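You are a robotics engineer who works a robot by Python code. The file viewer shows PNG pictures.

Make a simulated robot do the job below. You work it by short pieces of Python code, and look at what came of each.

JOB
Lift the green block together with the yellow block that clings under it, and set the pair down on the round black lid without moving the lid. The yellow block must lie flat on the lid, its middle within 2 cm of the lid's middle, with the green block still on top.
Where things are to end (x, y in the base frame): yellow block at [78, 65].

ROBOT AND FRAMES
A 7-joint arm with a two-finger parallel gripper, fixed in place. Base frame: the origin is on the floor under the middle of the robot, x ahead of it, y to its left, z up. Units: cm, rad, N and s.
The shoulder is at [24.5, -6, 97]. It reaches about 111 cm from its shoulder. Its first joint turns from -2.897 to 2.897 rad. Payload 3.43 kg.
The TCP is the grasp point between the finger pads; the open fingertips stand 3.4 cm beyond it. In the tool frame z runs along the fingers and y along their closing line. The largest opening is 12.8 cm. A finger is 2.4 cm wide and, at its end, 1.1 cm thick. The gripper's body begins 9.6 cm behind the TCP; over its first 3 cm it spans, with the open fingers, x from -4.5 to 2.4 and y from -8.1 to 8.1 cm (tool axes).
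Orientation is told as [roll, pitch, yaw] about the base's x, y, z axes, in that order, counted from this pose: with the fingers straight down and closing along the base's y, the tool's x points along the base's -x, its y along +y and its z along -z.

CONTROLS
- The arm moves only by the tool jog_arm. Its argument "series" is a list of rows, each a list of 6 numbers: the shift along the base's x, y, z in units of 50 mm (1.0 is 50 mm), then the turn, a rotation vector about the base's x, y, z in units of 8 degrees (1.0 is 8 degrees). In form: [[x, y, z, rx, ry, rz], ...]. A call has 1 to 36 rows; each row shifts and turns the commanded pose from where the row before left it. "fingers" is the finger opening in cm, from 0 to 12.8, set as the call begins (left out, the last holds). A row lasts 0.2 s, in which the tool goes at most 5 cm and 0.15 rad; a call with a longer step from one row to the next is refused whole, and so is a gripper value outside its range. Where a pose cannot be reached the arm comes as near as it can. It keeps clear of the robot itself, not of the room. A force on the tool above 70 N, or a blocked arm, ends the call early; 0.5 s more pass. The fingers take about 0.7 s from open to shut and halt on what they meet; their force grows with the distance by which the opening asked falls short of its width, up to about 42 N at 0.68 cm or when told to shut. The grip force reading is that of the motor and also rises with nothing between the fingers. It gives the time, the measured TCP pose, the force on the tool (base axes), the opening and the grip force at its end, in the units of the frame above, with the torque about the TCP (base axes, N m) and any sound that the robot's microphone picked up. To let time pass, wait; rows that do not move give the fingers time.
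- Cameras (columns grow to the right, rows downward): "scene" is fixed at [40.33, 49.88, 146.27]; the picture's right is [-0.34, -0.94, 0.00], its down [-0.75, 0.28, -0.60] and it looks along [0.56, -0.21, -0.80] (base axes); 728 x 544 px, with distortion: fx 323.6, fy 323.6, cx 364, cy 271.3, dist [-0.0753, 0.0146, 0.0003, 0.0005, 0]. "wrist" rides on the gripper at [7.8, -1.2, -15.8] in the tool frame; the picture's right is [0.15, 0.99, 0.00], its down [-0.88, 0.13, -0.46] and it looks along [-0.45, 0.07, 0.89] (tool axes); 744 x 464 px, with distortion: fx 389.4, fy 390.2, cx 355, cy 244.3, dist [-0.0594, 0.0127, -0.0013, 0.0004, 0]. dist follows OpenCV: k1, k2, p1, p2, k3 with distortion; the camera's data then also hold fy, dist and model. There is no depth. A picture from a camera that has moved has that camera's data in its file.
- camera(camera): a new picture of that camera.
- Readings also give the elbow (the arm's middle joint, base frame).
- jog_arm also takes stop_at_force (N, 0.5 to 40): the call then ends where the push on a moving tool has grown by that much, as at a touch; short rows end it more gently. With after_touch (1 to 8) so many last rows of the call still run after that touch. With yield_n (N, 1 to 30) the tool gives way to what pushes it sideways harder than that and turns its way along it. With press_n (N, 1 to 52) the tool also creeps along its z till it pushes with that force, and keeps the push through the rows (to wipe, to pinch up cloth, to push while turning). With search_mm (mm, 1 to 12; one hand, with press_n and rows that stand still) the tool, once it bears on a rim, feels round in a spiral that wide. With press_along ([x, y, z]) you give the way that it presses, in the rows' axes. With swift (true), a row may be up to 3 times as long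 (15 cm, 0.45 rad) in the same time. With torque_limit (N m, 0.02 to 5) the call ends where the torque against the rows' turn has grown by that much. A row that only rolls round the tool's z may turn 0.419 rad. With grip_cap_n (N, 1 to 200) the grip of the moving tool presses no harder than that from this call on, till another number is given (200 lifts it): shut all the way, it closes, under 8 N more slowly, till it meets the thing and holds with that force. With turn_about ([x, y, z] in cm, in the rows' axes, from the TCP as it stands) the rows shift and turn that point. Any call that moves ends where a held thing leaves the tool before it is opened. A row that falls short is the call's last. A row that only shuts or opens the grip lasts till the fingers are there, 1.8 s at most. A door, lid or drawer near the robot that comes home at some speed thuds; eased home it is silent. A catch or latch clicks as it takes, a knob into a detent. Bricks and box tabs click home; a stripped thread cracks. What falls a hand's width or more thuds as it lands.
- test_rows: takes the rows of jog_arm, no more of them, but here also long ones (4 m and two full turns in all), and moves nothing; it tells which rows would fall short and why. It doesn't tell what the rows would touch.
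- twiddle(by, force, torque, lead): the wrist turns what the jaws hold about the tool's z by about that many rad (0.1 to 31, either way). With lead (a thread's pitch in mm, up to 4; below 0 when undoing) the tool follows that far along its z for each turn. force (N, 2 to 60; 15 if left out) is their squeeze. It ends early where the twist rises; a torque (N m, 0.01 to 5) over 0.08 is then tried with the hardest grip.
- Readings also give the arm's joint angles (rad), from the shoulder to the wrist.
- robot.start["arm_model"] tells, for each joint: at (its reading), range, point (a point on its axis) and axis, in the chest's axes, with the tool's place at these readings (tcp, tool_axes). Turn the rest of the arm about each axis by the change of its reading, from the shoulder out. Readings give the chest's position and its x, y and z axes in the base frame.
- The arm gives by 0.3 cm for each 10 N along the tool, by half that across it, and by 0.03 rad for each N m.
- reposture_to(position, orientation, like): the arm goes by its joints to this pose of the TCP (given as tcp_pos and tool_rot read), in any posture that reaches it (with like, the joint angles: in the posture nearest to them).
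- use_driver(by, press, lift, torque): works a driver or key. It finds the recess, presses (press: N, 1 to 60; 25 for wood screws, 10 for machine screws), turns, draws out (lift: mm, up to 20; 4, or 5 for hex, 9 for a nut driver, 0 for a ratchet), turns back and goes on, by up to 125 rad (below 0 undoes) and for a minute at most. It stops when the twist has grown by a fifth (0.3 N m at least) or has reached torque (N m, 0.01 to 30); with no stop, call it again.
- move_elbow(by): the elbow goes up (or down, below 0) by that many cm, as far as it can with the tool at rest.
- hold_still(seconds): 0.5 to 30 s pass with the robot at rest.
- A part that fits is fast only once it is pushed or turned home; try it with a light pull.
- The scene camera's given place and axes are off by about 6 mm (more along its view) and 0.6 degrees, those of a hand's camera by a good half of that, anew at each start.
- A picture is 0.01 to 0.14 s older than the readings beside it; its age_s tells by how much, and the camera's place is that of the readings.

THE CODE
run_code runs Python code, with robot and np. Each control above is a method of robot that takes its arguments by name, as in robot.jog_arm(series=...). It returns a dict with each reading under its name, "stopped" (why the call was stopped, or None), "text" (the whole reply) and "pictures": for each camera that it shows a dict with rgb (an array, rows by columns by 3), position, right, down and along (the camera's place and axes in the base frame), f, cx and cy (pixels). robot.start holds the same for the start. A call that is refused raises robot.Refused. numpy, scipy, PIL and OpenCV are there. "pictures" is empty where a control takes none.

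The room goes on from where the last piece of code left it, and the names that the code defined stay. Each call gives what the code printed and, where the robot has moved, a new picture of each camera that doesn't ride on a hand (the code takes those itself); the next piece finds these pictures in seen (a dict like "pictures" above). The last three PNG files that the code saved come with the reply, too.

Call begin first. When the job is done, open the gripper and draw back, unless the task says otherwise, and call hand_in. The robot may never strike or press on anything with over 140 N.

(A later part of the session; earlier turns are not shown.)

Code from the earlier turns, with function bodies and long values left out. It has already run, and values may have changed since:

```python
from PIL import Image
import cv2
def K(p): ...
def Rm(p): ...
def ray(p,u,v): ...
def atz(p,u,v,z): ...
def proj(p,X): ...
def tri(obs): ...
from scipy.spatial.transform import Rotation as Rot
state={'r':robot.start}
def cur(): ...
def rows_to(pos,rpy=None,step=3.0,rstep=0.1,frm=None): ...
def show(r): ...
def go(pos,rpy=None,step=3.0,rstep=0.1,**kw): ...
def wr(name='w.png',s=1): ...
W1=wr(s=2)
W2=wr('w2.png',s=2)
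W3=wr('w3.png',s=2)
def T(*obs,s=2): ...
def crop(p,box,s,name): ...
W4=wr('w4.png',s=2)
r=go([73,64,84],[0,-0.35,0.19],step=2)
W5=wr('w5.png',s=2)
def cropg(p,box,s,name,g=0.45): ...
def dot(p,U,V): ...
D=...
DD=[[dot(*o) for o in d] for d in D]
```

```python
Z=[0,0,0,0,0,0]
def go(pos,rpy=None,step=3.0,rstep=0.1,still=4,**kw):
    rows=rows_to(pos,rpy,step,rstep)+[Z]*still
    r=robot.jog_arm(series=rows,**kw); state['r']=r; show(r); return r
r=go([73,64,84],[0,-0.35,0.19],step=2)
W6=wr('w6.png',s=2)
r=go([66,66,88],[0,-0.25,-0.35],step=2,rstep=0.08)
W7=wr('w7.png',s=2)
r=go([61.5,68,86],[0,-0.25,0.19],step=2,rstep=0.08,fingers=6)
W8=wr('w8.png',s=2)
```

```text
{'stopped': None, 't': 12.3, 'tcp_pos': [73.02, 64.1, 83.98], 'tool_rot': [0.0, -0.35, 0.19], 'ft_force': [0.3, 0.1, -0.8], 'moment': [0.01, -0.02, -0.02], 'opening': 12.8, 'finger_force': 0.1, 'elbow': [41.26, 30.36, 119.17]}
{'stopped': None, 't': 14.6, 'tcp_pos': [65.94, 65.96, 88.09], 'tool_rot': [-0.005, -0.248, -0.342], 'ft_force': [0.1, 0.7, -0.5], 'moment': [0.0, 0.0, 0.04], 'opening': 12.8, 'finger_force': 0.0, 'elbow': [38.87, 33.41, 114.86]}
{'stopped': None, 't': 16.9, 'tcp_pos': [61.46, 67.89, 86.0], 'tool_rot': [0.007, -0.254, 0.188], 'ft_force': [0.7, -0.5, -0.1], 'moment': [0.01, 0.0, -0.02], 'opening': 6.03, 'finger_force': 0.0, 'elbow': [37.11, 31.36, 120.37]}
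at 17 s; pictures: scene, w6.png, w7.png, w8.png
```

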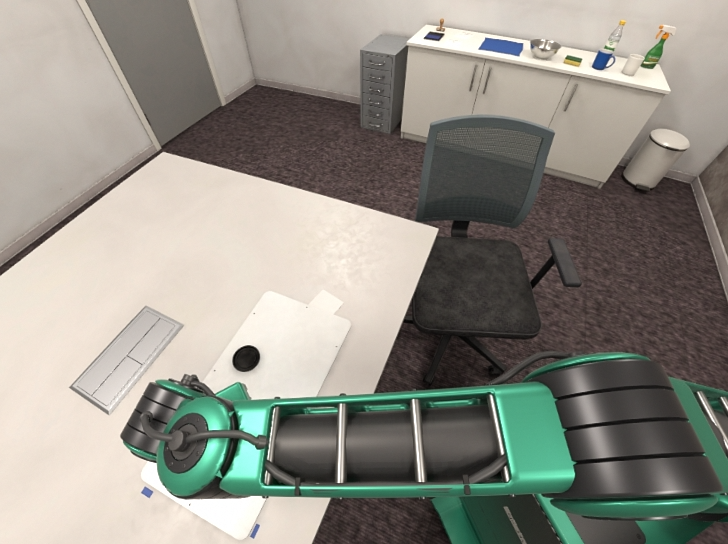

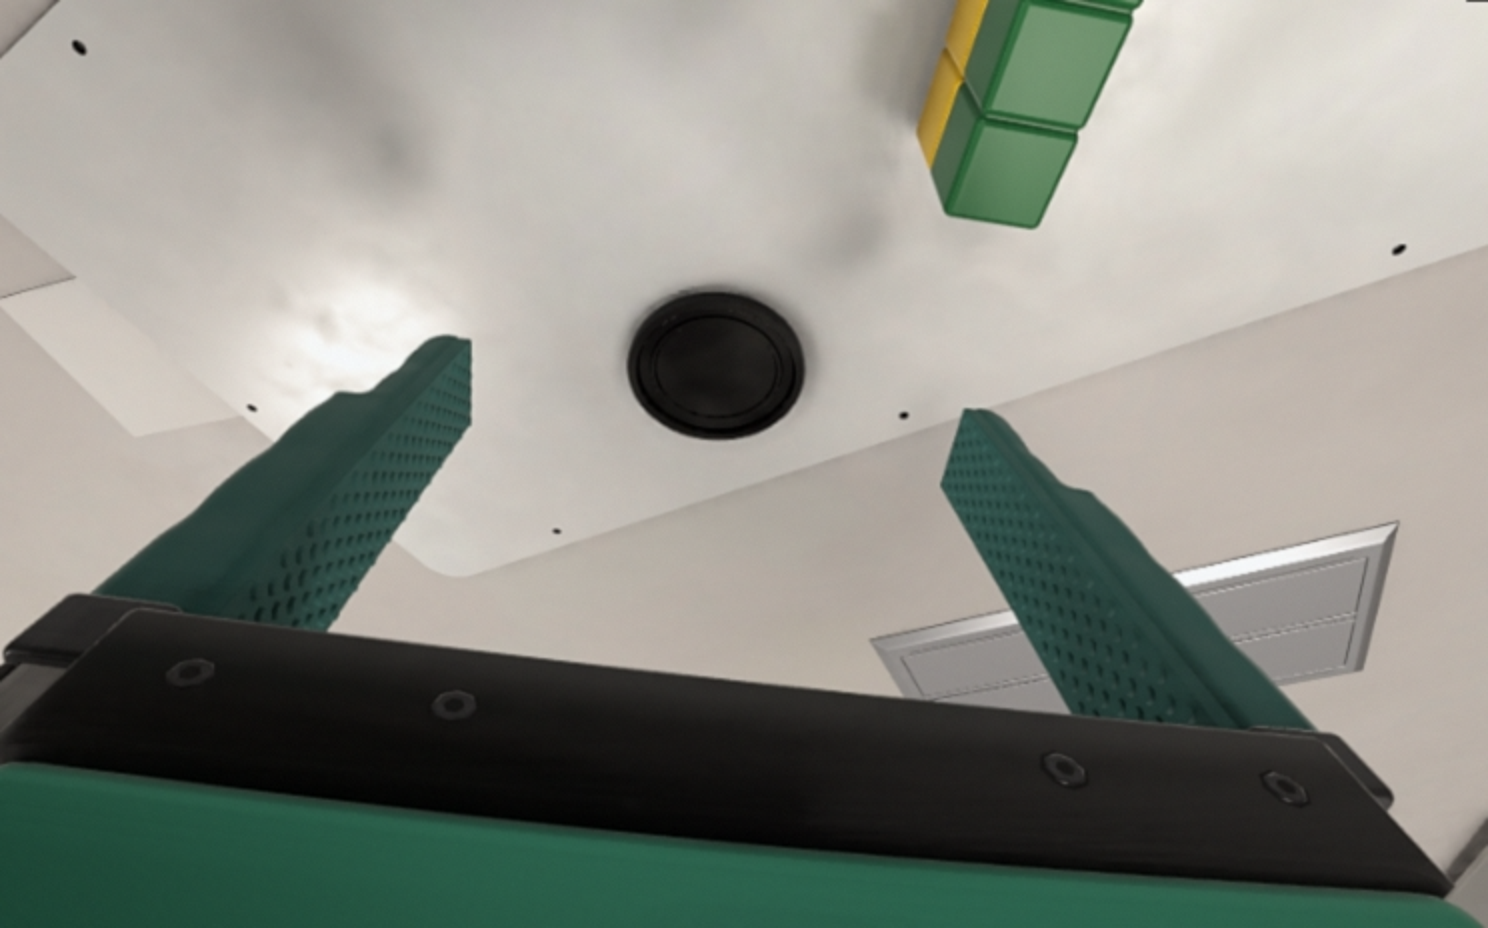

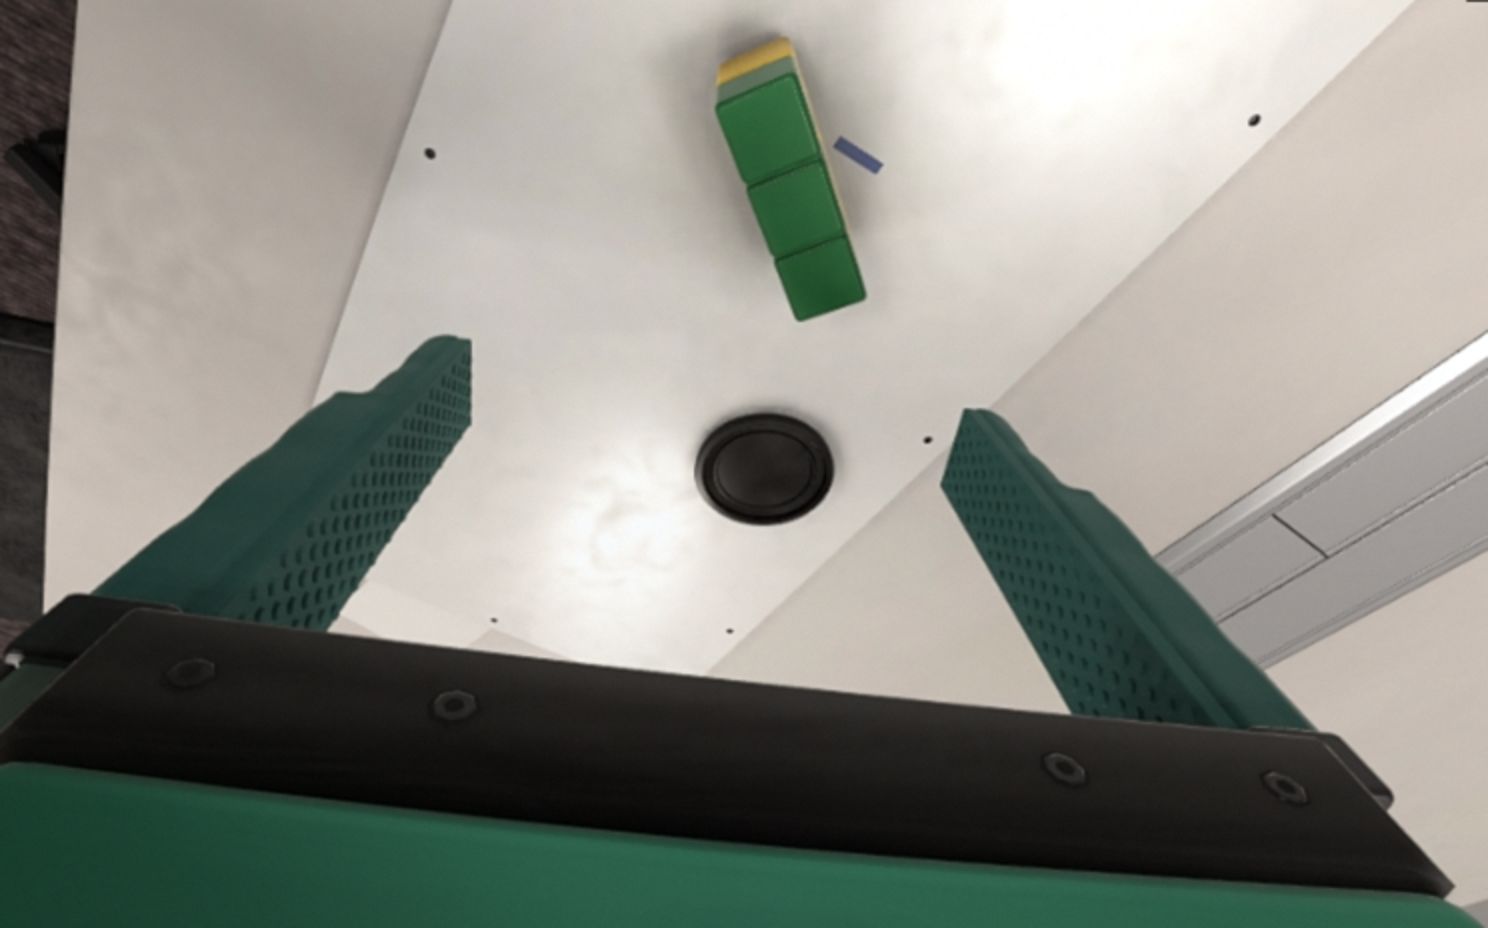

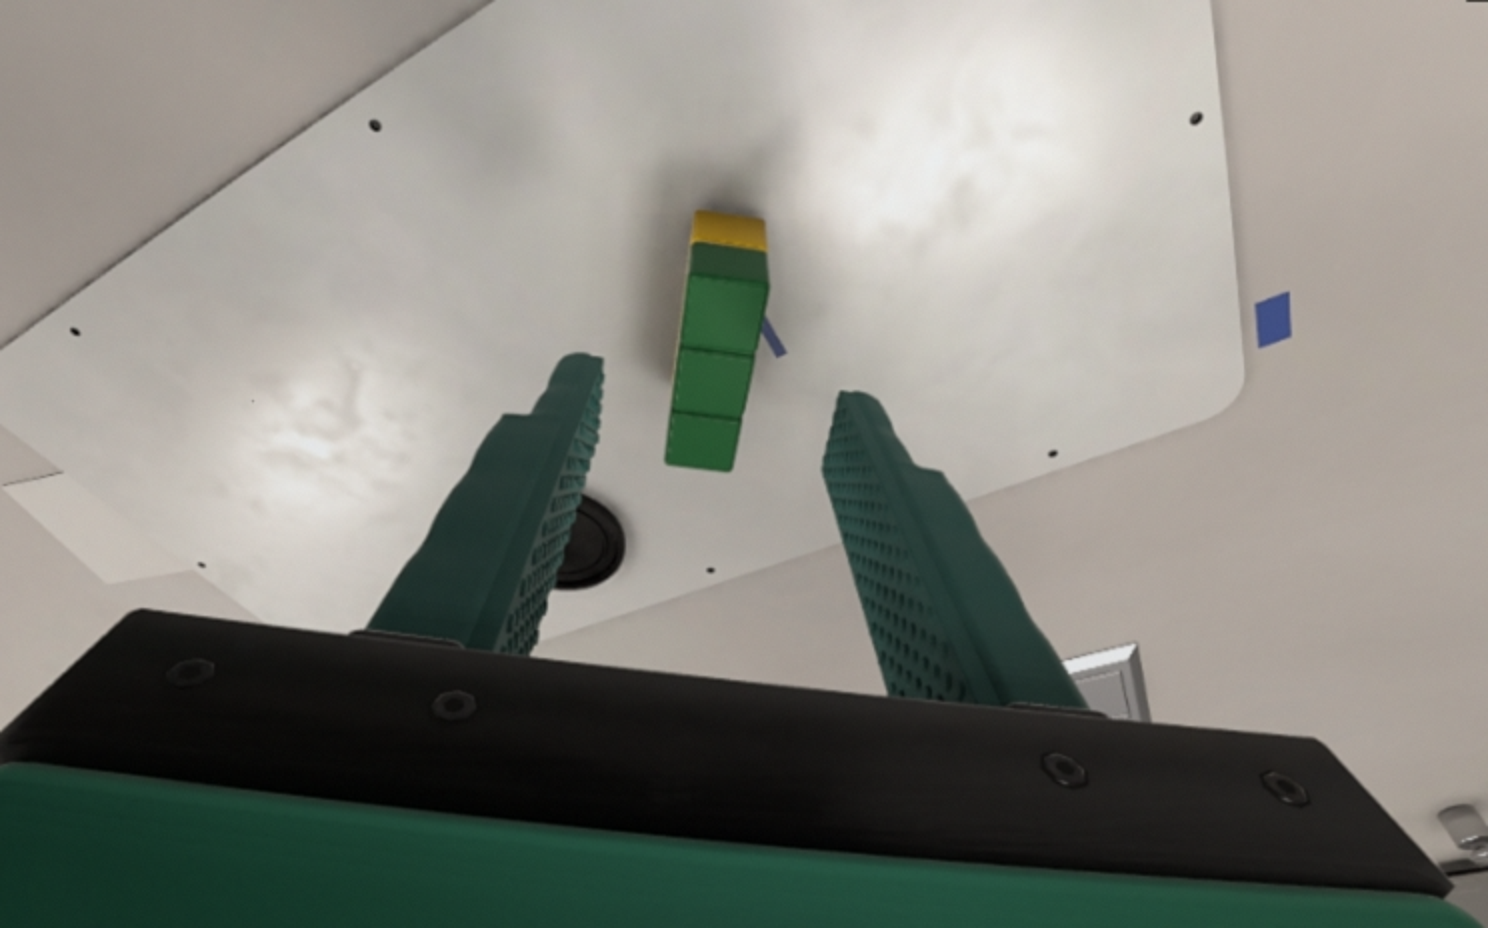

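```python
from scipy.optimize import least_squares
D=[[(W1,545.5,236),(W2,660,295.5),(W3,341.5,254),(W4,502,93.5),(W7,430,153.5),(W8,375.5,125.5)],
[(W1,1101,118.5),(W2,1345.5,157.5),(W3,1027.5,102),(W4,1299.5,94),(W8,1196,118.5)],
[(W1,824,563),(W2,961.5,666),(W3,714,638),(W4,787,515),(W5,905.5,416),(W6,903.5,415),(W7,927.5,439.5),(W8,710.5,570)],
[(W1,1080.5,398),(W2,1278,482),(W4,1124,408.5),(W5,1401.5,250),(W6,1399,249),(W7,1254,120),(W8,1052.5,453.5)],
[(W3,112,488),(W4,189.5,291),(W5,82,48),(W6,79,47),(W8,75,331.5)],
[(W5,253.5,408.5),(W6,252,408),(W7,494,620),(W8,201.5,565)],
[(W4,532,594),(W5,558,532),(W6,556.5,531),(W7,729.5,631)]]
DD=[[dot(*o) for o in d] for d in D]
def corr(p,x):
    q=dict(p); R=Rm(p); R2=Rot.from_rotvec(x[3:6]).as_matrix()@R
    q['position']=np.array(p['position'])+R.T@x[:3]; q['right'],q['down'],q['along']=R2; return q
X0=np.array([tri(d)[0] for d in DD]); print(X0.round(2))
def res(x):
    out=[x[:3]/0.35,x[3:6]/0.006]
    for i,d in enumerate(DD):
        X=[x[7+2*i],x[8+2*i],x[6]]
        for p,u,v in d:
            s=0.4 if any(p is q for q in (W6,W7,W8)) else 0.8
            out.append((proj(corr(p,x),X)[0]-[u,v])/s)
    return np.concatenate(out)
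sol=least_squares(res,np.r_[np.zeros(6),73,X0[:,:2].ravel()],loss='soft_l1')
XC=sol.x[:6];print(sol.x.round(4)); print(np.round(sol.fun[6:],1))
cov=np.linalg.inv(sol.jac.T@sol.jac);print(np.sqrt(np.diag(cov)).round(3))
def TC(*obs): return T(*[(corr(p,XC),u,v) for p,u,v in obs])
print('green top')
a=TC((W1,776,270),(W2,966,351),(W3,602,301),(W4,812,251),(W7,716,108),(W8,688,275))
b=TC((W1,833,268),(W2,1037,348),(W3,675,298),(W4,891,259),(W7,795,71),(W8,769,283))
c=TC((W1,830,429),(W3,687,495),(W4,835,430),(W6,1038,229),(W7,867,299),(W8,732,472))
d=TC((W1,779,431),(W3,622,498),(W4,773,422),(W6,945,215),(W7,798,322),(W8,665,464))
print((a+b+c+d)/4, np.arctan2(*((c+d-a-b)[[1,0]])),np.linalg.norm(c+d-a-b)/2,np.linalg.norm(b+c-a-d)/2)
```

```text
[[61.56 55.88 73.35]
 [52.5  80.48 73.54]
 [77.51 72.93 73.54]
 [65.57 84.19 73.5 ]
 [73.24 44.87 73.91]
 [86.71 48.32 73.43]
 [89.33 61.69 73.72]]
[-3.09400e-01  4.57400e-01  2.54000e-02 -5.00000e-04 -4.30000e-03
 -2.20000e-03  7.38964e+01  6.18474e+01  5.59222e+01  5.28909e+01
  8.03622e+01  7.77734e+01  7.28265e+01  6.58797e+01  8.40518e+01
  7.37440e+01  4.46798e+01  8.67672e+01  4.83891e+01  8.96738e+01
  6.15950e+01]
[-0.2  1.4  4.9 -0.1 -0.1  0.4 -0.  -2.2  0.   0.2 -0.1 -0.1 -0.7  1.
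  3.6 -0.1 -0.6 -0.  -2.5 -3.   0.6  0.3 -0.3  0.6  3.4 -1.3 -0.3 -0.2
 -0.3 -3.4 -1.1 -0.3  0.4  0.9 -0.  -0.1 -0.1  0.1 -0.8  0.6  2.9 -1.
 -1.5 -3.4 -1.5  0.2  0.7  2.  -0.6 -1.1  0.2  0.4  0.1  0.4  1.3 -2.3
 -1.6 -0.6  0.5  0.8 -0.4 -0.3 -1.1 -0.7  0.4  0.4 -0.1  0.8  0.2 -0.9
  0.3 -3.4 -1.  -0.7  0.3  0.5  0.   0.2]
[0.094 0.124 0.077 0.002 0.002 0.002 0.131 0.045 0.053 0.059 0.074 0.051
 0.066 0.052 0.078 0.062 0.069 0.087 0.069 0.083 0.068]
green top
[61.13 66.51 78.62] [array([-0.7,  2.8]), array([3.8, 0.7]), array([-1.1,  1.2]), array([ 0.8, -4.6]), array([-1.4, -0.3]), array([-0.4, -0.8])]
[60.63 68.88 78.6 ] [array([-0.7,  2. ]), array([3.5, 0.1]), array([-1.2,  0.3]), array([-0.6, -3.7]), array([0., 0.]), array([0.1, 0.2])]
[67.61 70.26 78.94] [array([-0.1,  0.7]), array([-0.6,  0. ]), array([-0.3, -2.1]), array([1.8, 1.2]), array([ 0. , -0.5]), array([-0.1,  1. ])]
[68.05 67.95 78.97] [array([-0.2,  0.8]), array([-0.1, -0.1]), array([-0.2, -1.8]), array([1.9, 0.4]), array([-0.4, -0.1]), array([-0.2,  1. ])]
[64.3547438  68.39969486 78.78060733] 0.20019426076502755 7.1002304166974675 2.3876396246148786
at 17 s; pictures: none, as the robot has not moved
```

```python
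R0=np.diag([-1.,1,-1])
def toolR(rpy): return Rot.from_euler('xyz',rpy).as_matrix()@R0
p8,r8=cur()
for nm,q in (('nom',W8),('cor',corr(W8,XC))):
    print(nm)
    for t in ([1.2,-3.015,3.4],[1.2,3.015,3.4],[-1.2,3.015,3.4],[1.2,-6.4,3.4],[-1.2,-6.4,3.4],[1.2,6.4,3.4],[-1.2,6.4,3.4]):
        print(t,((proj(q,p8+toolR(r8)@t)[0]+.5)*2-.5).round(1))
r=go([62,56,88],[0,-0.1,0.5],step=2,rstep=0.08,fingers=12.8,still=6)
W9=wr('w9.png',s=2)
r=go([72,62,98],[0,-0.15,0.0],step=2,rstep=0.08,still=6)
W10=wr('w10.png',s=2)
```

```text
nom
[1.2, -3.015, 3.4] [604.2 358.5]
[1.2, 3.015, 3.4] [835.3 391.2]
[-1.2, 3.015, 3.4] [816.3 473.4]
[1.2, -6.4, 3.4] [471.6 340.1]
[-1.2, -6.4, 3.4] [470.7 426.9]
[1.2, 6.4, 3.4] [960.1 409.4]
[-1.2, 6.4, 3.4] [935.3 489.5]
cor
[1.2, -3.015, 3.4] [612.5 340.9]
[1.2, 3.015, 3.4] [843.6 373.7]
[-1.2, 3.015, 3.4] [824.3 456.8]
[1.2, -6.4, 3.4] [479.6 322.6]
[-1.2, -6.4, 3.4] [478.2 410.4]
[1.2, 6.4, 3.4] [968.1 391.9]
[-1.2, 6.4, 3.4] [943.  472.8]
{'stopped': None, 't': 19.6, 'tcp_pos': [61.99, 56.19, 88.02], 'tool_rot': [-0.005, -0.105, 0.498], 'ft_force': [-0.3, -0.3, -1.2], 'moment': [0.0, -0.03, 0.01], 'opening': 12.78, 'finger_force': 0.0, 'elbow': [39.56, 22.56, 129.72]}
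{'stopped': None, 't': 23.1, 'tcp_pos': [72.1, 62.03, 98.14], 'tool_rot': [0.0, -0.142, 0.001], 'ft_force': [-0.2, 0.5, 0.3], 'moment': [0.02, -0.01, -0.02], 'opening': 12.78, 'finger_force': 0.0, 'elbow': [43.71, 29.49, 118.82]}
at 23 s; pictures: scene, w9.png, w10.png
```

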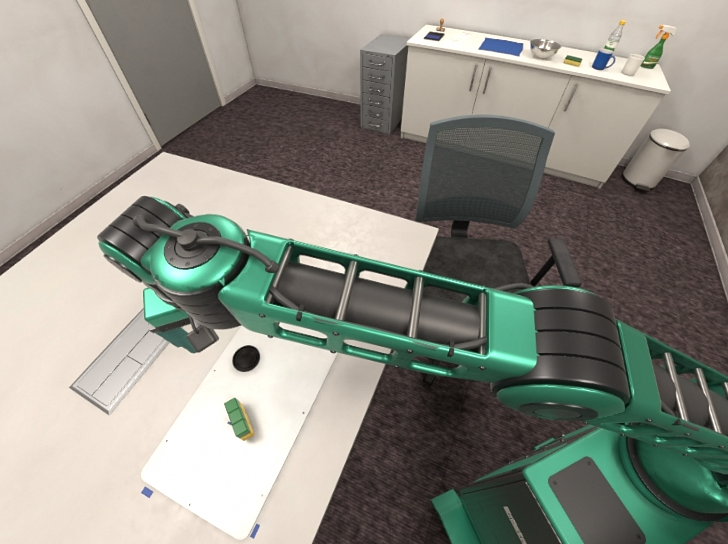

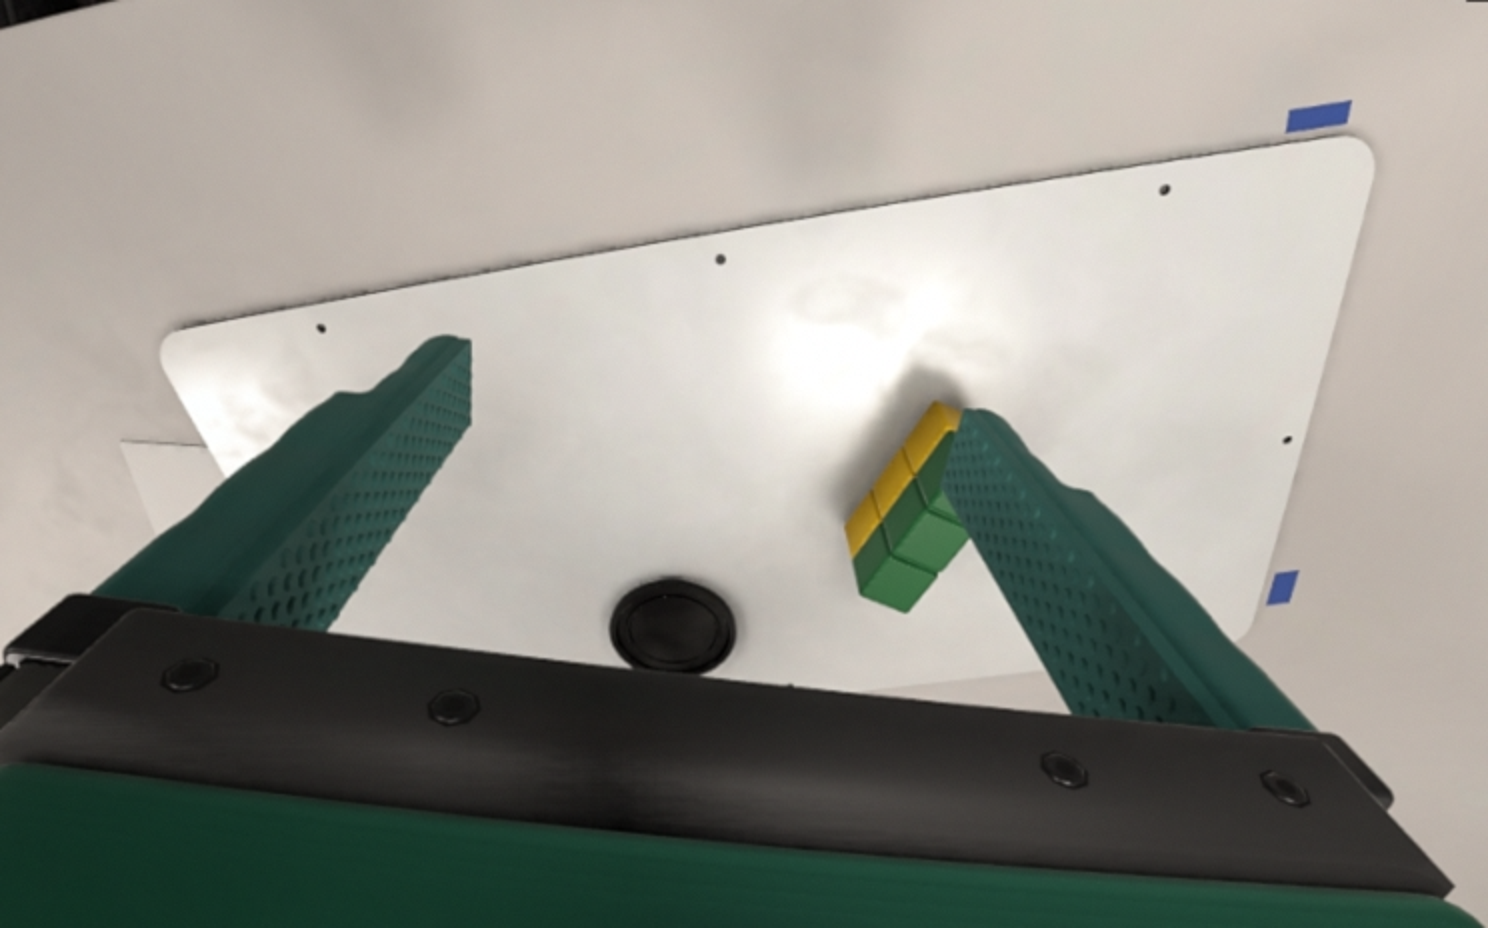

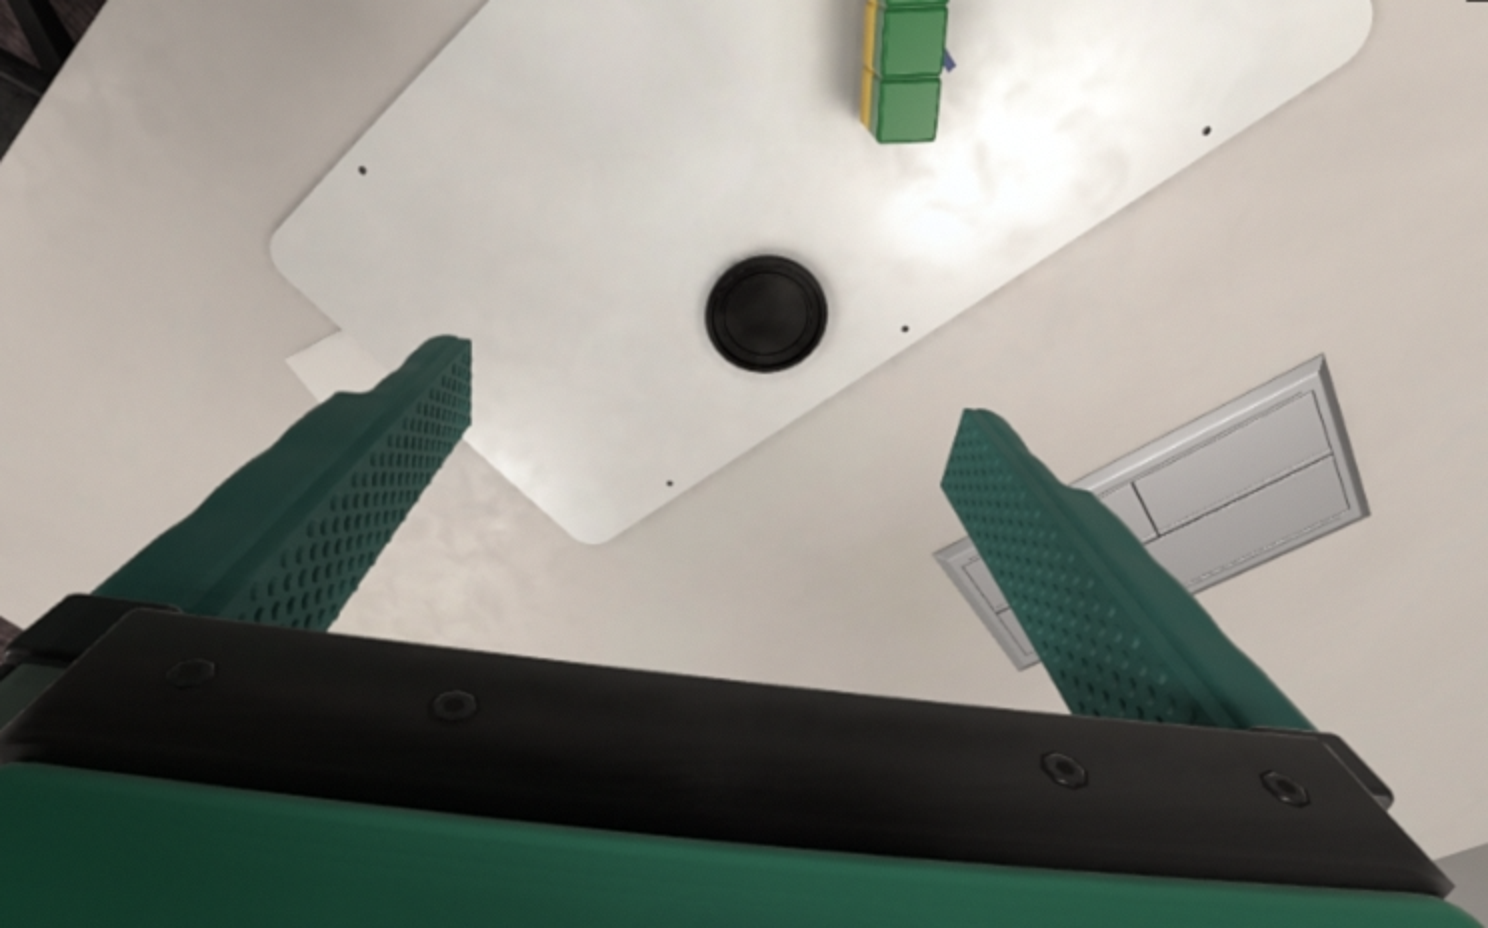

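```python
D[0]+=[(W9,720.5,259.5)];D[1]+=[(W9,1287.5,439.5)];D[2]+=[(W10,905,328.5)];D[3]+=[(W10,1206.5,130.5)];D[4]+=[(W9,321.5,328),(W10,362.5,170.5)];D[6]+=[(W10,669.5,483)]
DD=[[dot(*o) for o in d] for d in D]
Ws=[W1,W2,W3,W4,W5,W6,W7,W8,W9,W10]
idx=lambda p:[i for i,q in enumerate(Ws) if q is p][0]
FT=[([1.15,-3.015,3.4],(604,358)),([1.15,3.015,3.4],(840,392)),([-1.15,3.015,3.4],(822,468)),([1.15,-6.4,3.4],(470,340)),([-1.15,-6.4,3.4],(471,424)),([1.15,6.4,3.4],(966,409)),([-1.15,6.4,3.4],(941,485))]
nD=len(DD)
def cam(x,i): return corr(corr(Ws[i],x[:6]),x[7+2*nD+6*i:13+2*nD+6*i])
def res(x):
    out=[x[:3]/0.35,x[3:6]/0.006]
    cams=[cam(x,i) for i in range(len(Ws))]
    for i in range(len(Ws)):
        k=3 if i in(1,3) else 1
        e=x[7+2*nD+6*i:13+2*nD+6*i]; out+=[e[:3]/0.06/k,e[3:]/0.002/k]
    for i,d in enumerate(DD):
        X=[x[7+2*i],x[8+2*i],x[6]]
        for p,u,v in d: out.append((proj(cams[idx(p)],X)[0]-[u,v])/0.25)
    q=corr(W8,x[:6])
    for t,uv in FT: out.append((proj(q,p8+toolR(r8)@t)[0]-((np.array(uv)+.5)/2-.5))/2.0)
    return np.concatenate(out)
sol=least_squares(res,np.r_[np.zeros(6),73,X0[:,:2].ravel(),np.zeros(6*len(Ws))],loss='soft_l1')
xs=sol.x;XC=xs[:6];print(xs[:7+2*nD].round(3)); print(xs[7+2*nD:].reshape(-1,6).round(3)); print(np.abs(sol.fun).max(), sol.cost)
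cov=np.linalg.inv(sol.jac.T@sol.jac);print(np.sqrt(np.diag(cov))[:9].round(3))
C=[cam(xs,i) for i in range(len(Ws))]
def TC(*obs): return T(*[(C[idx(p)],u,v) for p,u,v in obs])
a=TC((W1,776,270),(W2,966,351),(W3,602,301),(W4,812,251),(W7,716,108),(W8,688,275))
b=TC((W1,833,268),(W2,1037,348),(W3,675,298),(W4,891,259),(W7,795,71),(W8,769,283))
c=TC((W1,830,429),(W3,687,495),(W4,835,430),(W6,1038,229),(W7,867,299),(W8,732,472),(W9,907,613),(W10,936,141))
d=TC((W1,779,431),(W3,622,498),(W4,773,422),(W6,945,215),(W7,798,322),(W8,665,464),(W9,861,595),(W10,879,143))
print((a+b+c+d)/4, np.arctan2(*((c+d-a-b)[[1,0]])),np.linalg.norm(c+d-a-b)/2,np.linalg.norm(b+c-a-d)/2)
# lid silhouettes
def lidcont(p,guess):
    u,v=proj(p,guess)[0]
    g=cv2.resize(p['rgb'].astype(np.float32).mean(2),None,fx=4,fy=4,interpolation=cv2.INTER_CUBIC)
    m=(g<105).astype(np.uint8); n,l=cv2.connectedComponents(m); k=l[int(v*4),int(u*4)]
    cs,_=cv2.findContours((l==k).astype(np.uint8),cv2.RETR_EXTERNAL,cv2.CHAIN_APPROX_NONE)
    cc=cs[0][:,0].astype(float); return (cc[::max(1,len(cc)//60)]+.5)/4-.5
LC={i:lidcont(C[i],[78,65.3,74]) for i in (0,3,4,5,6,9)}
zb=xs[6]
th=np.linspace(0,2*np.pi,90,endpoint=False)
def sil(p,y):
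    P=np.r_[np.c_[y[0]+y[2]*np.cos(th),y[1]+y[2]*np.sin(th),0*th+zb],np.c_[y[0]+y[3]*np.cos(th),y[1]+y[3]*np.sin(th),0*th+zb+y[4]]]
    return cv2.convexHull(proj(p,P).astype(np.float32))
def rl(y): 
    o=[]
    for i,cc in LC.items():
        h=sil(C[i],y); o+=[cv2.pointPolygonTest(h,(float(u),float(v)),True) for u,v in cc]
    return np.array(o+[(y[2]-y[3])/0.1])
s2=least_squares(rl,[78,65.3,3.1,3.1,0.7],diff_step=1e-3,loss='soft_l1');print(s2.x,np.std(s2.fun))
```

```text
[-1.6700e-01  2.4000e-02  1.8300e-01  1.0000e-03 -4.0000e-03 -3.0000e-03
  7.3213e+01  6.1673e+01  5.5907e+01  5.2639e+01  8.0623e+01  7.7824e+01
  7.3010e+01  6.5785e+01  8.4371e+01  7.3702e+01  4.4534e+01  8.6923e+01
  4.8254e+01  8.9887e+01  6.1634e+01]
[[-0.019  0.063 -0.011  0.002  0.     0.001]
 [ 0.161  0.028  0.151 -0.002 -0.001  0.   ]
 [ 0.004  0.02   0.056  0.001 -0.001  0.001]
 [-0.045 -0.158  0.077 -0.004 -0.001  0.001]
 [-0.044  0.011  0.011 -0.001  0.002 -0.001]
 [-0.005  0.025 -0.003  0.     0.    -0.001]
 [-0.013 -0.042 -0.086  0.     0.     0.001]
 [ 0.022 -0.017 -0.05  -0.001 -0.001 -0.001]
 [ 0.014  0.002  0.007  0.    -0.    -0.   ]
 [ 0.005 -0.023  0.016 -0.    -0.     0.   ]]
1.4338474705507362 9.208514851557725
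[0.066 0.061 0.122 0.002 0.002 0.003 0.133 0.081 0.064]
[60.91 66.62 78.07] [array([-0.2,  1.7]), array([0.7, 0.8]), array([-0.8,  0.9]), array([ 2.3, -2. ]), array([-1.6, -0.5]), array([-0. , -0.8])]
[60.42 69.01 78.03] [array([-0.3,  0.9]), array([0.3, 0.2]), array([-0.8,  0.1]), array([ 0.9, -1.2]), array([-0.2, -0.2]), array([0.4, 0.1])]
[67.62 70.45 78.09] [array([-0.1,  0.2]), array([0.1, 0. ]), array([ 0. , -0.2]), array([-0.4,  0.3]), array([ 0.1, -0.6]), array([0. , 0.1]), array([0.2, 0.3]), array([-0.3, -0.2])]
[68.04 68.09 78.17] [array([-0. ,  0.3]), array([ 0.6, -0.1]), array([0.1, 0.3]), array([ 0.3, -0.3]), array([-0.2, -0.2]), array([0.2, 0.3]), array([-0.4,  0.1]), array([-0.5, -0.5])]
[64.24868462 68.54234333 78.09090475] 0.2000561958991219 7.313991511086301 2.414372459293207
[78.13797678 65.43431413  3.21571092  3.21411709  0.55809902] 0.45369324931339255
at 23 s; pictures: none, as the robot has not moved
```

```python
RPY=[0,-0.25,0.2]; TR=toolR(RPY); tz=TR[:,2]
BC=np.array([64.25,68.54,77.12]); GP=BC-2.4*tz; print(GP)
r=go(GP+[0,0,8],RPY,step=2,rstep=0.08,fingers=5.5,still=4)
r=go(GP+[0,0,3],RPY,step=1,rstep=0.08,still=4)
r=go(GP+[0,0,3],RPY,step=1,rstep=0.08,still=3)
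W11=wr('w11.png',s=2)
def overlay(p,pts,name,box=(270,100,470,300),s=5):
    im=cv2.resize(p['rgb'],None,fx=s,fy=s,interpolation=cv2.INTER_CUBIC).copy()
    for u,v in proj(corr(p,XC),pts): cv2.circle(im,(int((u+.5)*s),int((v+.5)*s)),3,(255,0,0),-1)
    Image.fromarray(im[box[1]*s:box[3]*s,box[0]*s:box[2]*s]).save(name)
def boxpts(c,yaw,zs=(0,-2.5,-5)):
    ex=np.array([np.cos(yaw),np.sin(yaw),0]);ey=np.array([-np.sin(yaw),np.cos(yaw),0])
    return np.array([np.array(c)+i*ex+j*ey+[0,0,k] for i in(-3.72,3.72) for j in(-1.24,1.24) for k in zs])
overlay(W11,boxpts([64.25,68.54,78.1],0.2),'o.png')
```

```text
[63.66806636 68.42203621 79.44538981]
{'stopped': None, 't': 25.6, 'tcp_pos': [63.9, 68.34, 87.15], 'tool_rot': [-0.002, -0.252, 0.202], 'ft_force': [-0.7, -0.7, -0.4], 'moment': [0.02, 0.0, 0.02], 'opening': 5.48, 'finger_force': 0.0, 'elbow': [38.13, 31.74, 119.03]}
{'stopped': None, 't': 28.3, 'tcp_pos': [63.56, 68.28, 82.4], 'tool_rot': [-0.002, -0.252, 0.202], 'ft_force': [0.4, 0.5, -0.5], 'moment': [0.0, 0.02, 0.02], 'opening': 5.48, 'finger_force': 0.0, 'elbow': [38.34, 32.24, 118.0]}
{'stopped': None, 't': 29.2, 'tcp_pos': [63.68, 68.5, 82.63], 'tool_rot': [0.002, -0.244, 0.19], 'ft_force': [0.3, -0.7, -0.2], 'moment': [-0.02, -0.01, 0.01], 'opening': 5.48, 'finger_force': 0.0, 'elbow': [38.4, 32.48, 117.62]}
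at 29 s; pictures: scene, w11.png, o.png
```

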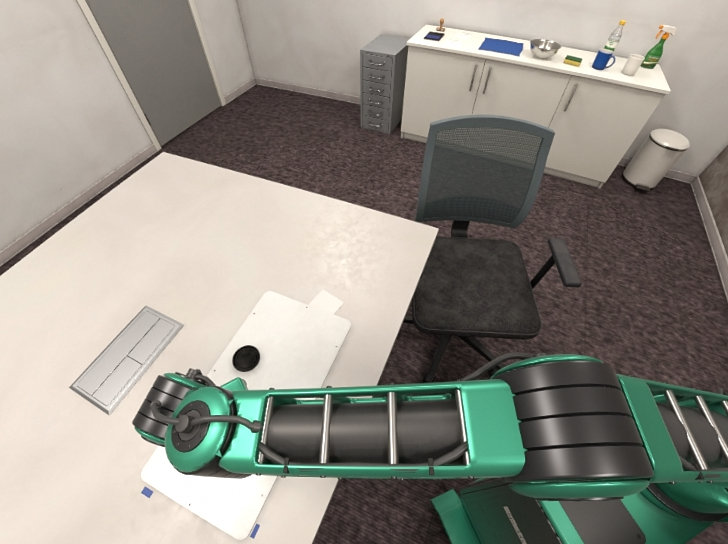

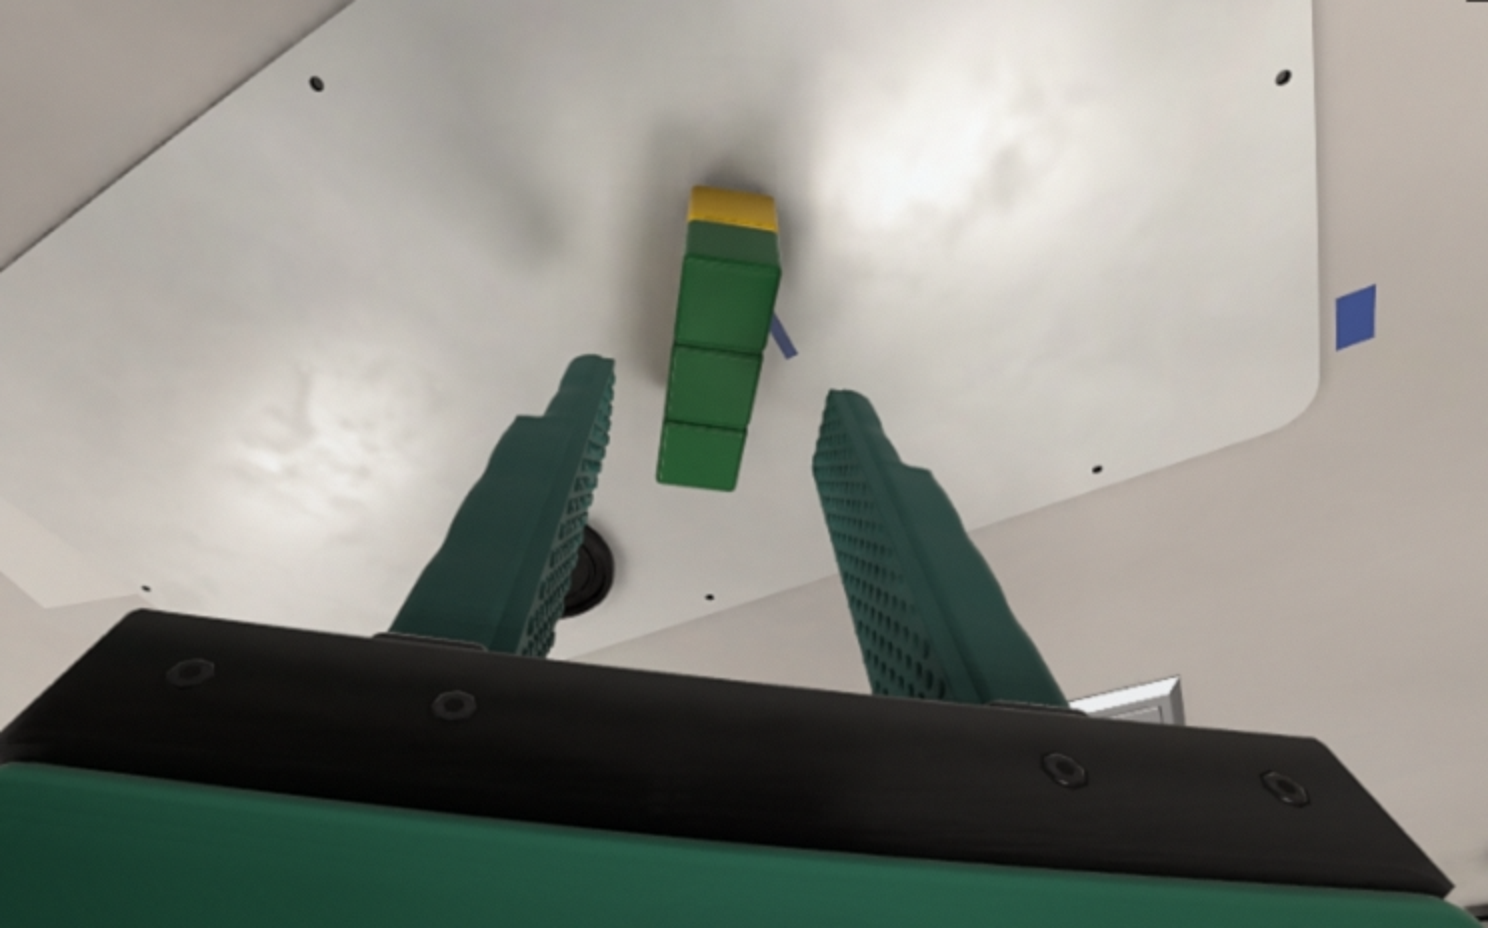

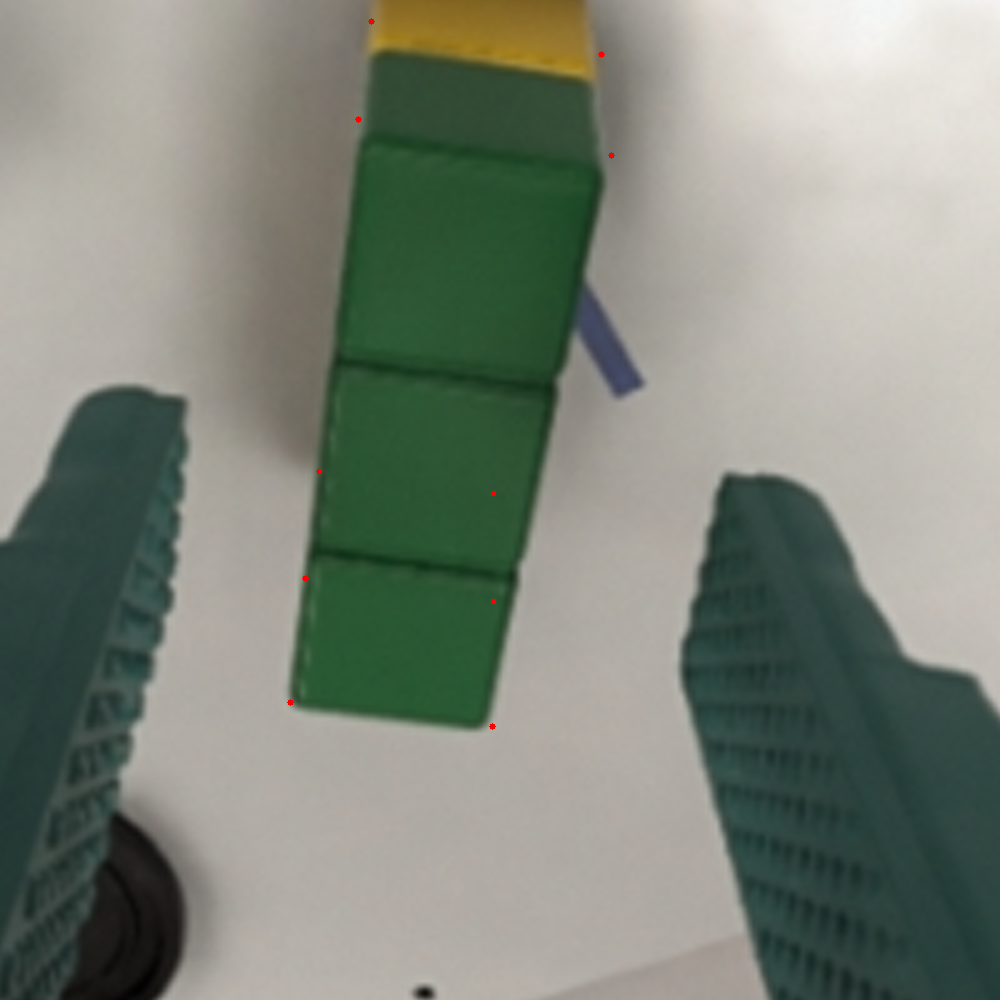

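```python
def rel(d,n,still=3,rv=(0,0,0),**kw):
    rows=[list(np.array(d,float)/n/5)+list(np.array(rv,float)/n/np.radians(8))]*n+[Z]*still
    r=robot.jog_arm(series=rows,**kw); state['r']=r; show(r); return r
r=rel([0.03,-0.04,-3.1],7,rv=(0,0,0.005),stop_at_force=6)
W12=wr('w12.png',s=2)
overlay(W12,boxpts([64.3,68.54,78.05],0.2),'o.png',box=(270,80,470,280))
```

```text
{'stopped': None, 't': 31.4, 'tcp_pos': [63.61, 68.41, 79.42], 'tool_rot': [0.003, -0.245, 0.197], 'ft_force': [-0.3, 0.4, 0.1], 'moment': [0.01, 0.0, 0.01], 'opening': 5.48, 'finger_force': 0.0, 'elbow': [38.99, 32.57, 116.67]}
at 31 s; pictures: scene, w12.png, o.png
```

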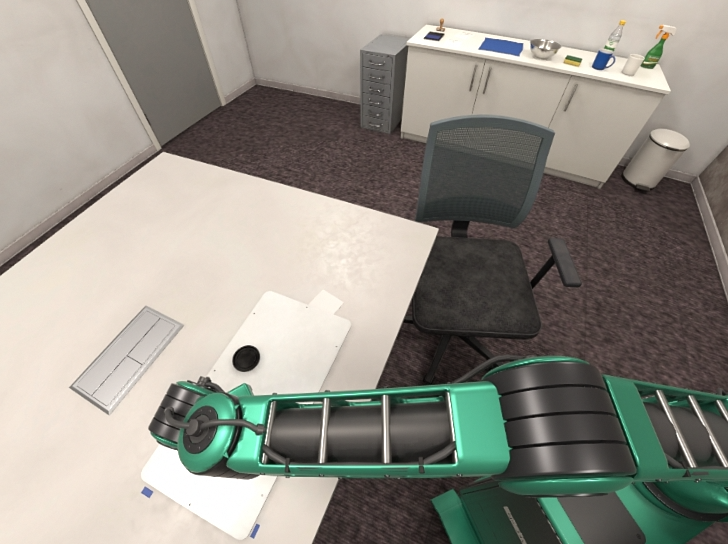

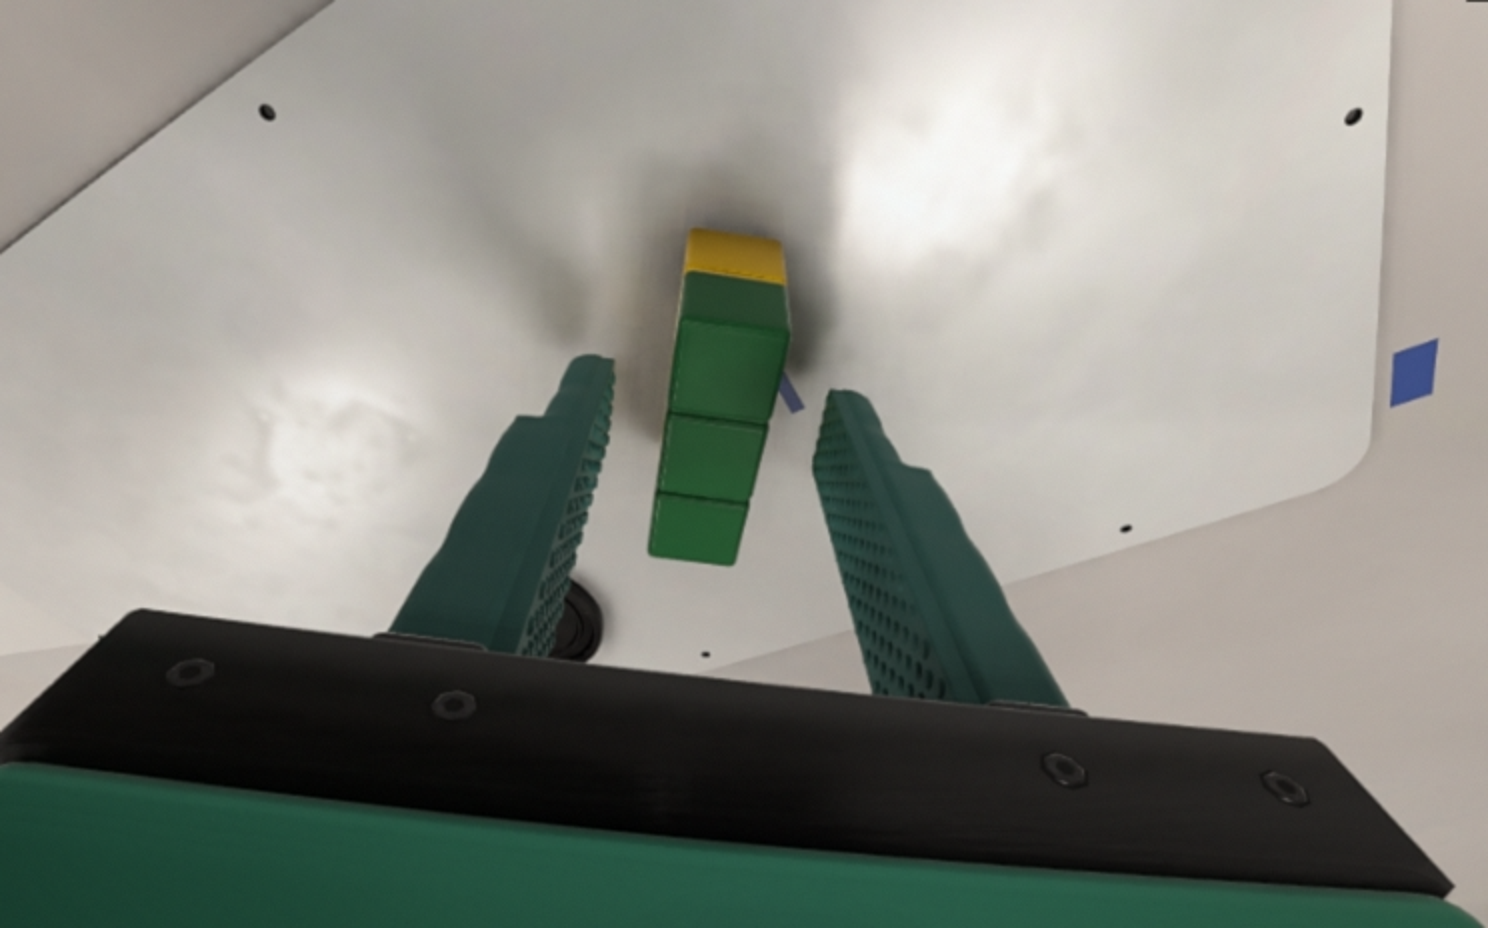

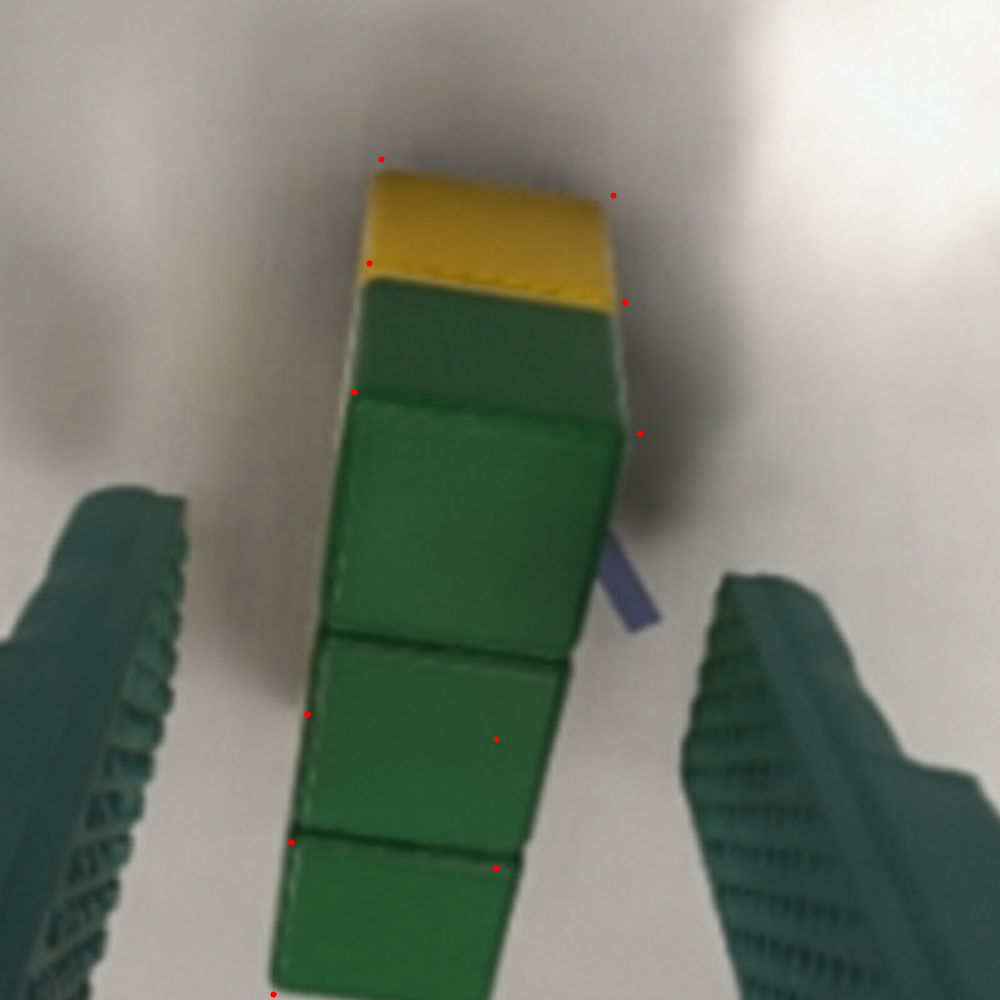

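```python
r=robot.hold_still(seconds=1); print('empty',r['ft_force'])
r=robot.jog_arm(series=[Z]*4,fingers=3.3,grip_cap_n=16); show(r)
r=robot.jog_arm(series=[Z]*9,fingers=0,grip_cap_n=16); state['r']=r; show(r)
PG,RG=cur()
W13=wr('w13.png',s=2)
if 1.9<r['opening']<2.7:
    r=rel([0,0,1.0],8)
    W14=wr('w14.png',s=2)
    print(r['text'])
```

```text
empty [0.1, -0.2, -0.4]
{'stopped': None, 't': 34.7, 'tcp_pos': [63.59, 68.37, 79.38], 'tool_rot': [0.005, -0.247, 0.195], 'ft_force': [0.0, 0.4, -0.2], 'moment': [-0.01, -0.03, 0.01], 'opening': 3.77, 'finger_force': 0.1, 'elbow': [39.14, 32.82, 116.6]}
{'stopped': None, 't': 37.3, 'tcp_pos': [63.59, 68.43, 79.44], 'tool_rot': [0.001, -0.246, 0.2], 'ft_force': [0.4, -0.1, -0.5], 'moment': [-0.01, 0.01, -0.01], 'opening': 2.4, 'finger_force': 16.0, 'elbow': [38.92, 32.6, 116.78]}
{'stopped': None, 't': 39.6, 'tcp_pos': [63.52, 68.41, 80.54], 'tool_rot': [0.001, -0.244, 0.2], 'ft_force': [-0.3, -0.3, -0.9], 'moment': [0.0, -0.03, 0.01], 'opening': 2.4, 'finger_force': 16.1, 'elbow': [38.67, 32.71, 117.01]}
t: 39.6
tcp_pos: [63.52, 68.41, 80.54]
tool_rot: [0.001, -0.244, 0.2]
ft_force: [-0.3, -0.3, -0.9]
mean force: [0.2, -0.34, -0.51]
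moment: [0.0, -0.03, 0.01]
opening: 2.4
finger_force: 16.1
joint angles: [-1.222, 1.03, -0.061, 0.935, 0.318, 1.012, 0.712]
elbow: [38.67, 32.71, 117.01]
joints allow a turn about the tool's z of: [3.142, -5.061]
chest position: [25.89, 0.09, 96.56]
chest axes: [[0.9999, 0.0, -0.0137], [0.0, 1.0, -0.0001], [0.0137, 0.0001, 0.9999]]
at 40 s; pictures: scene, w13.png, w14.png
```

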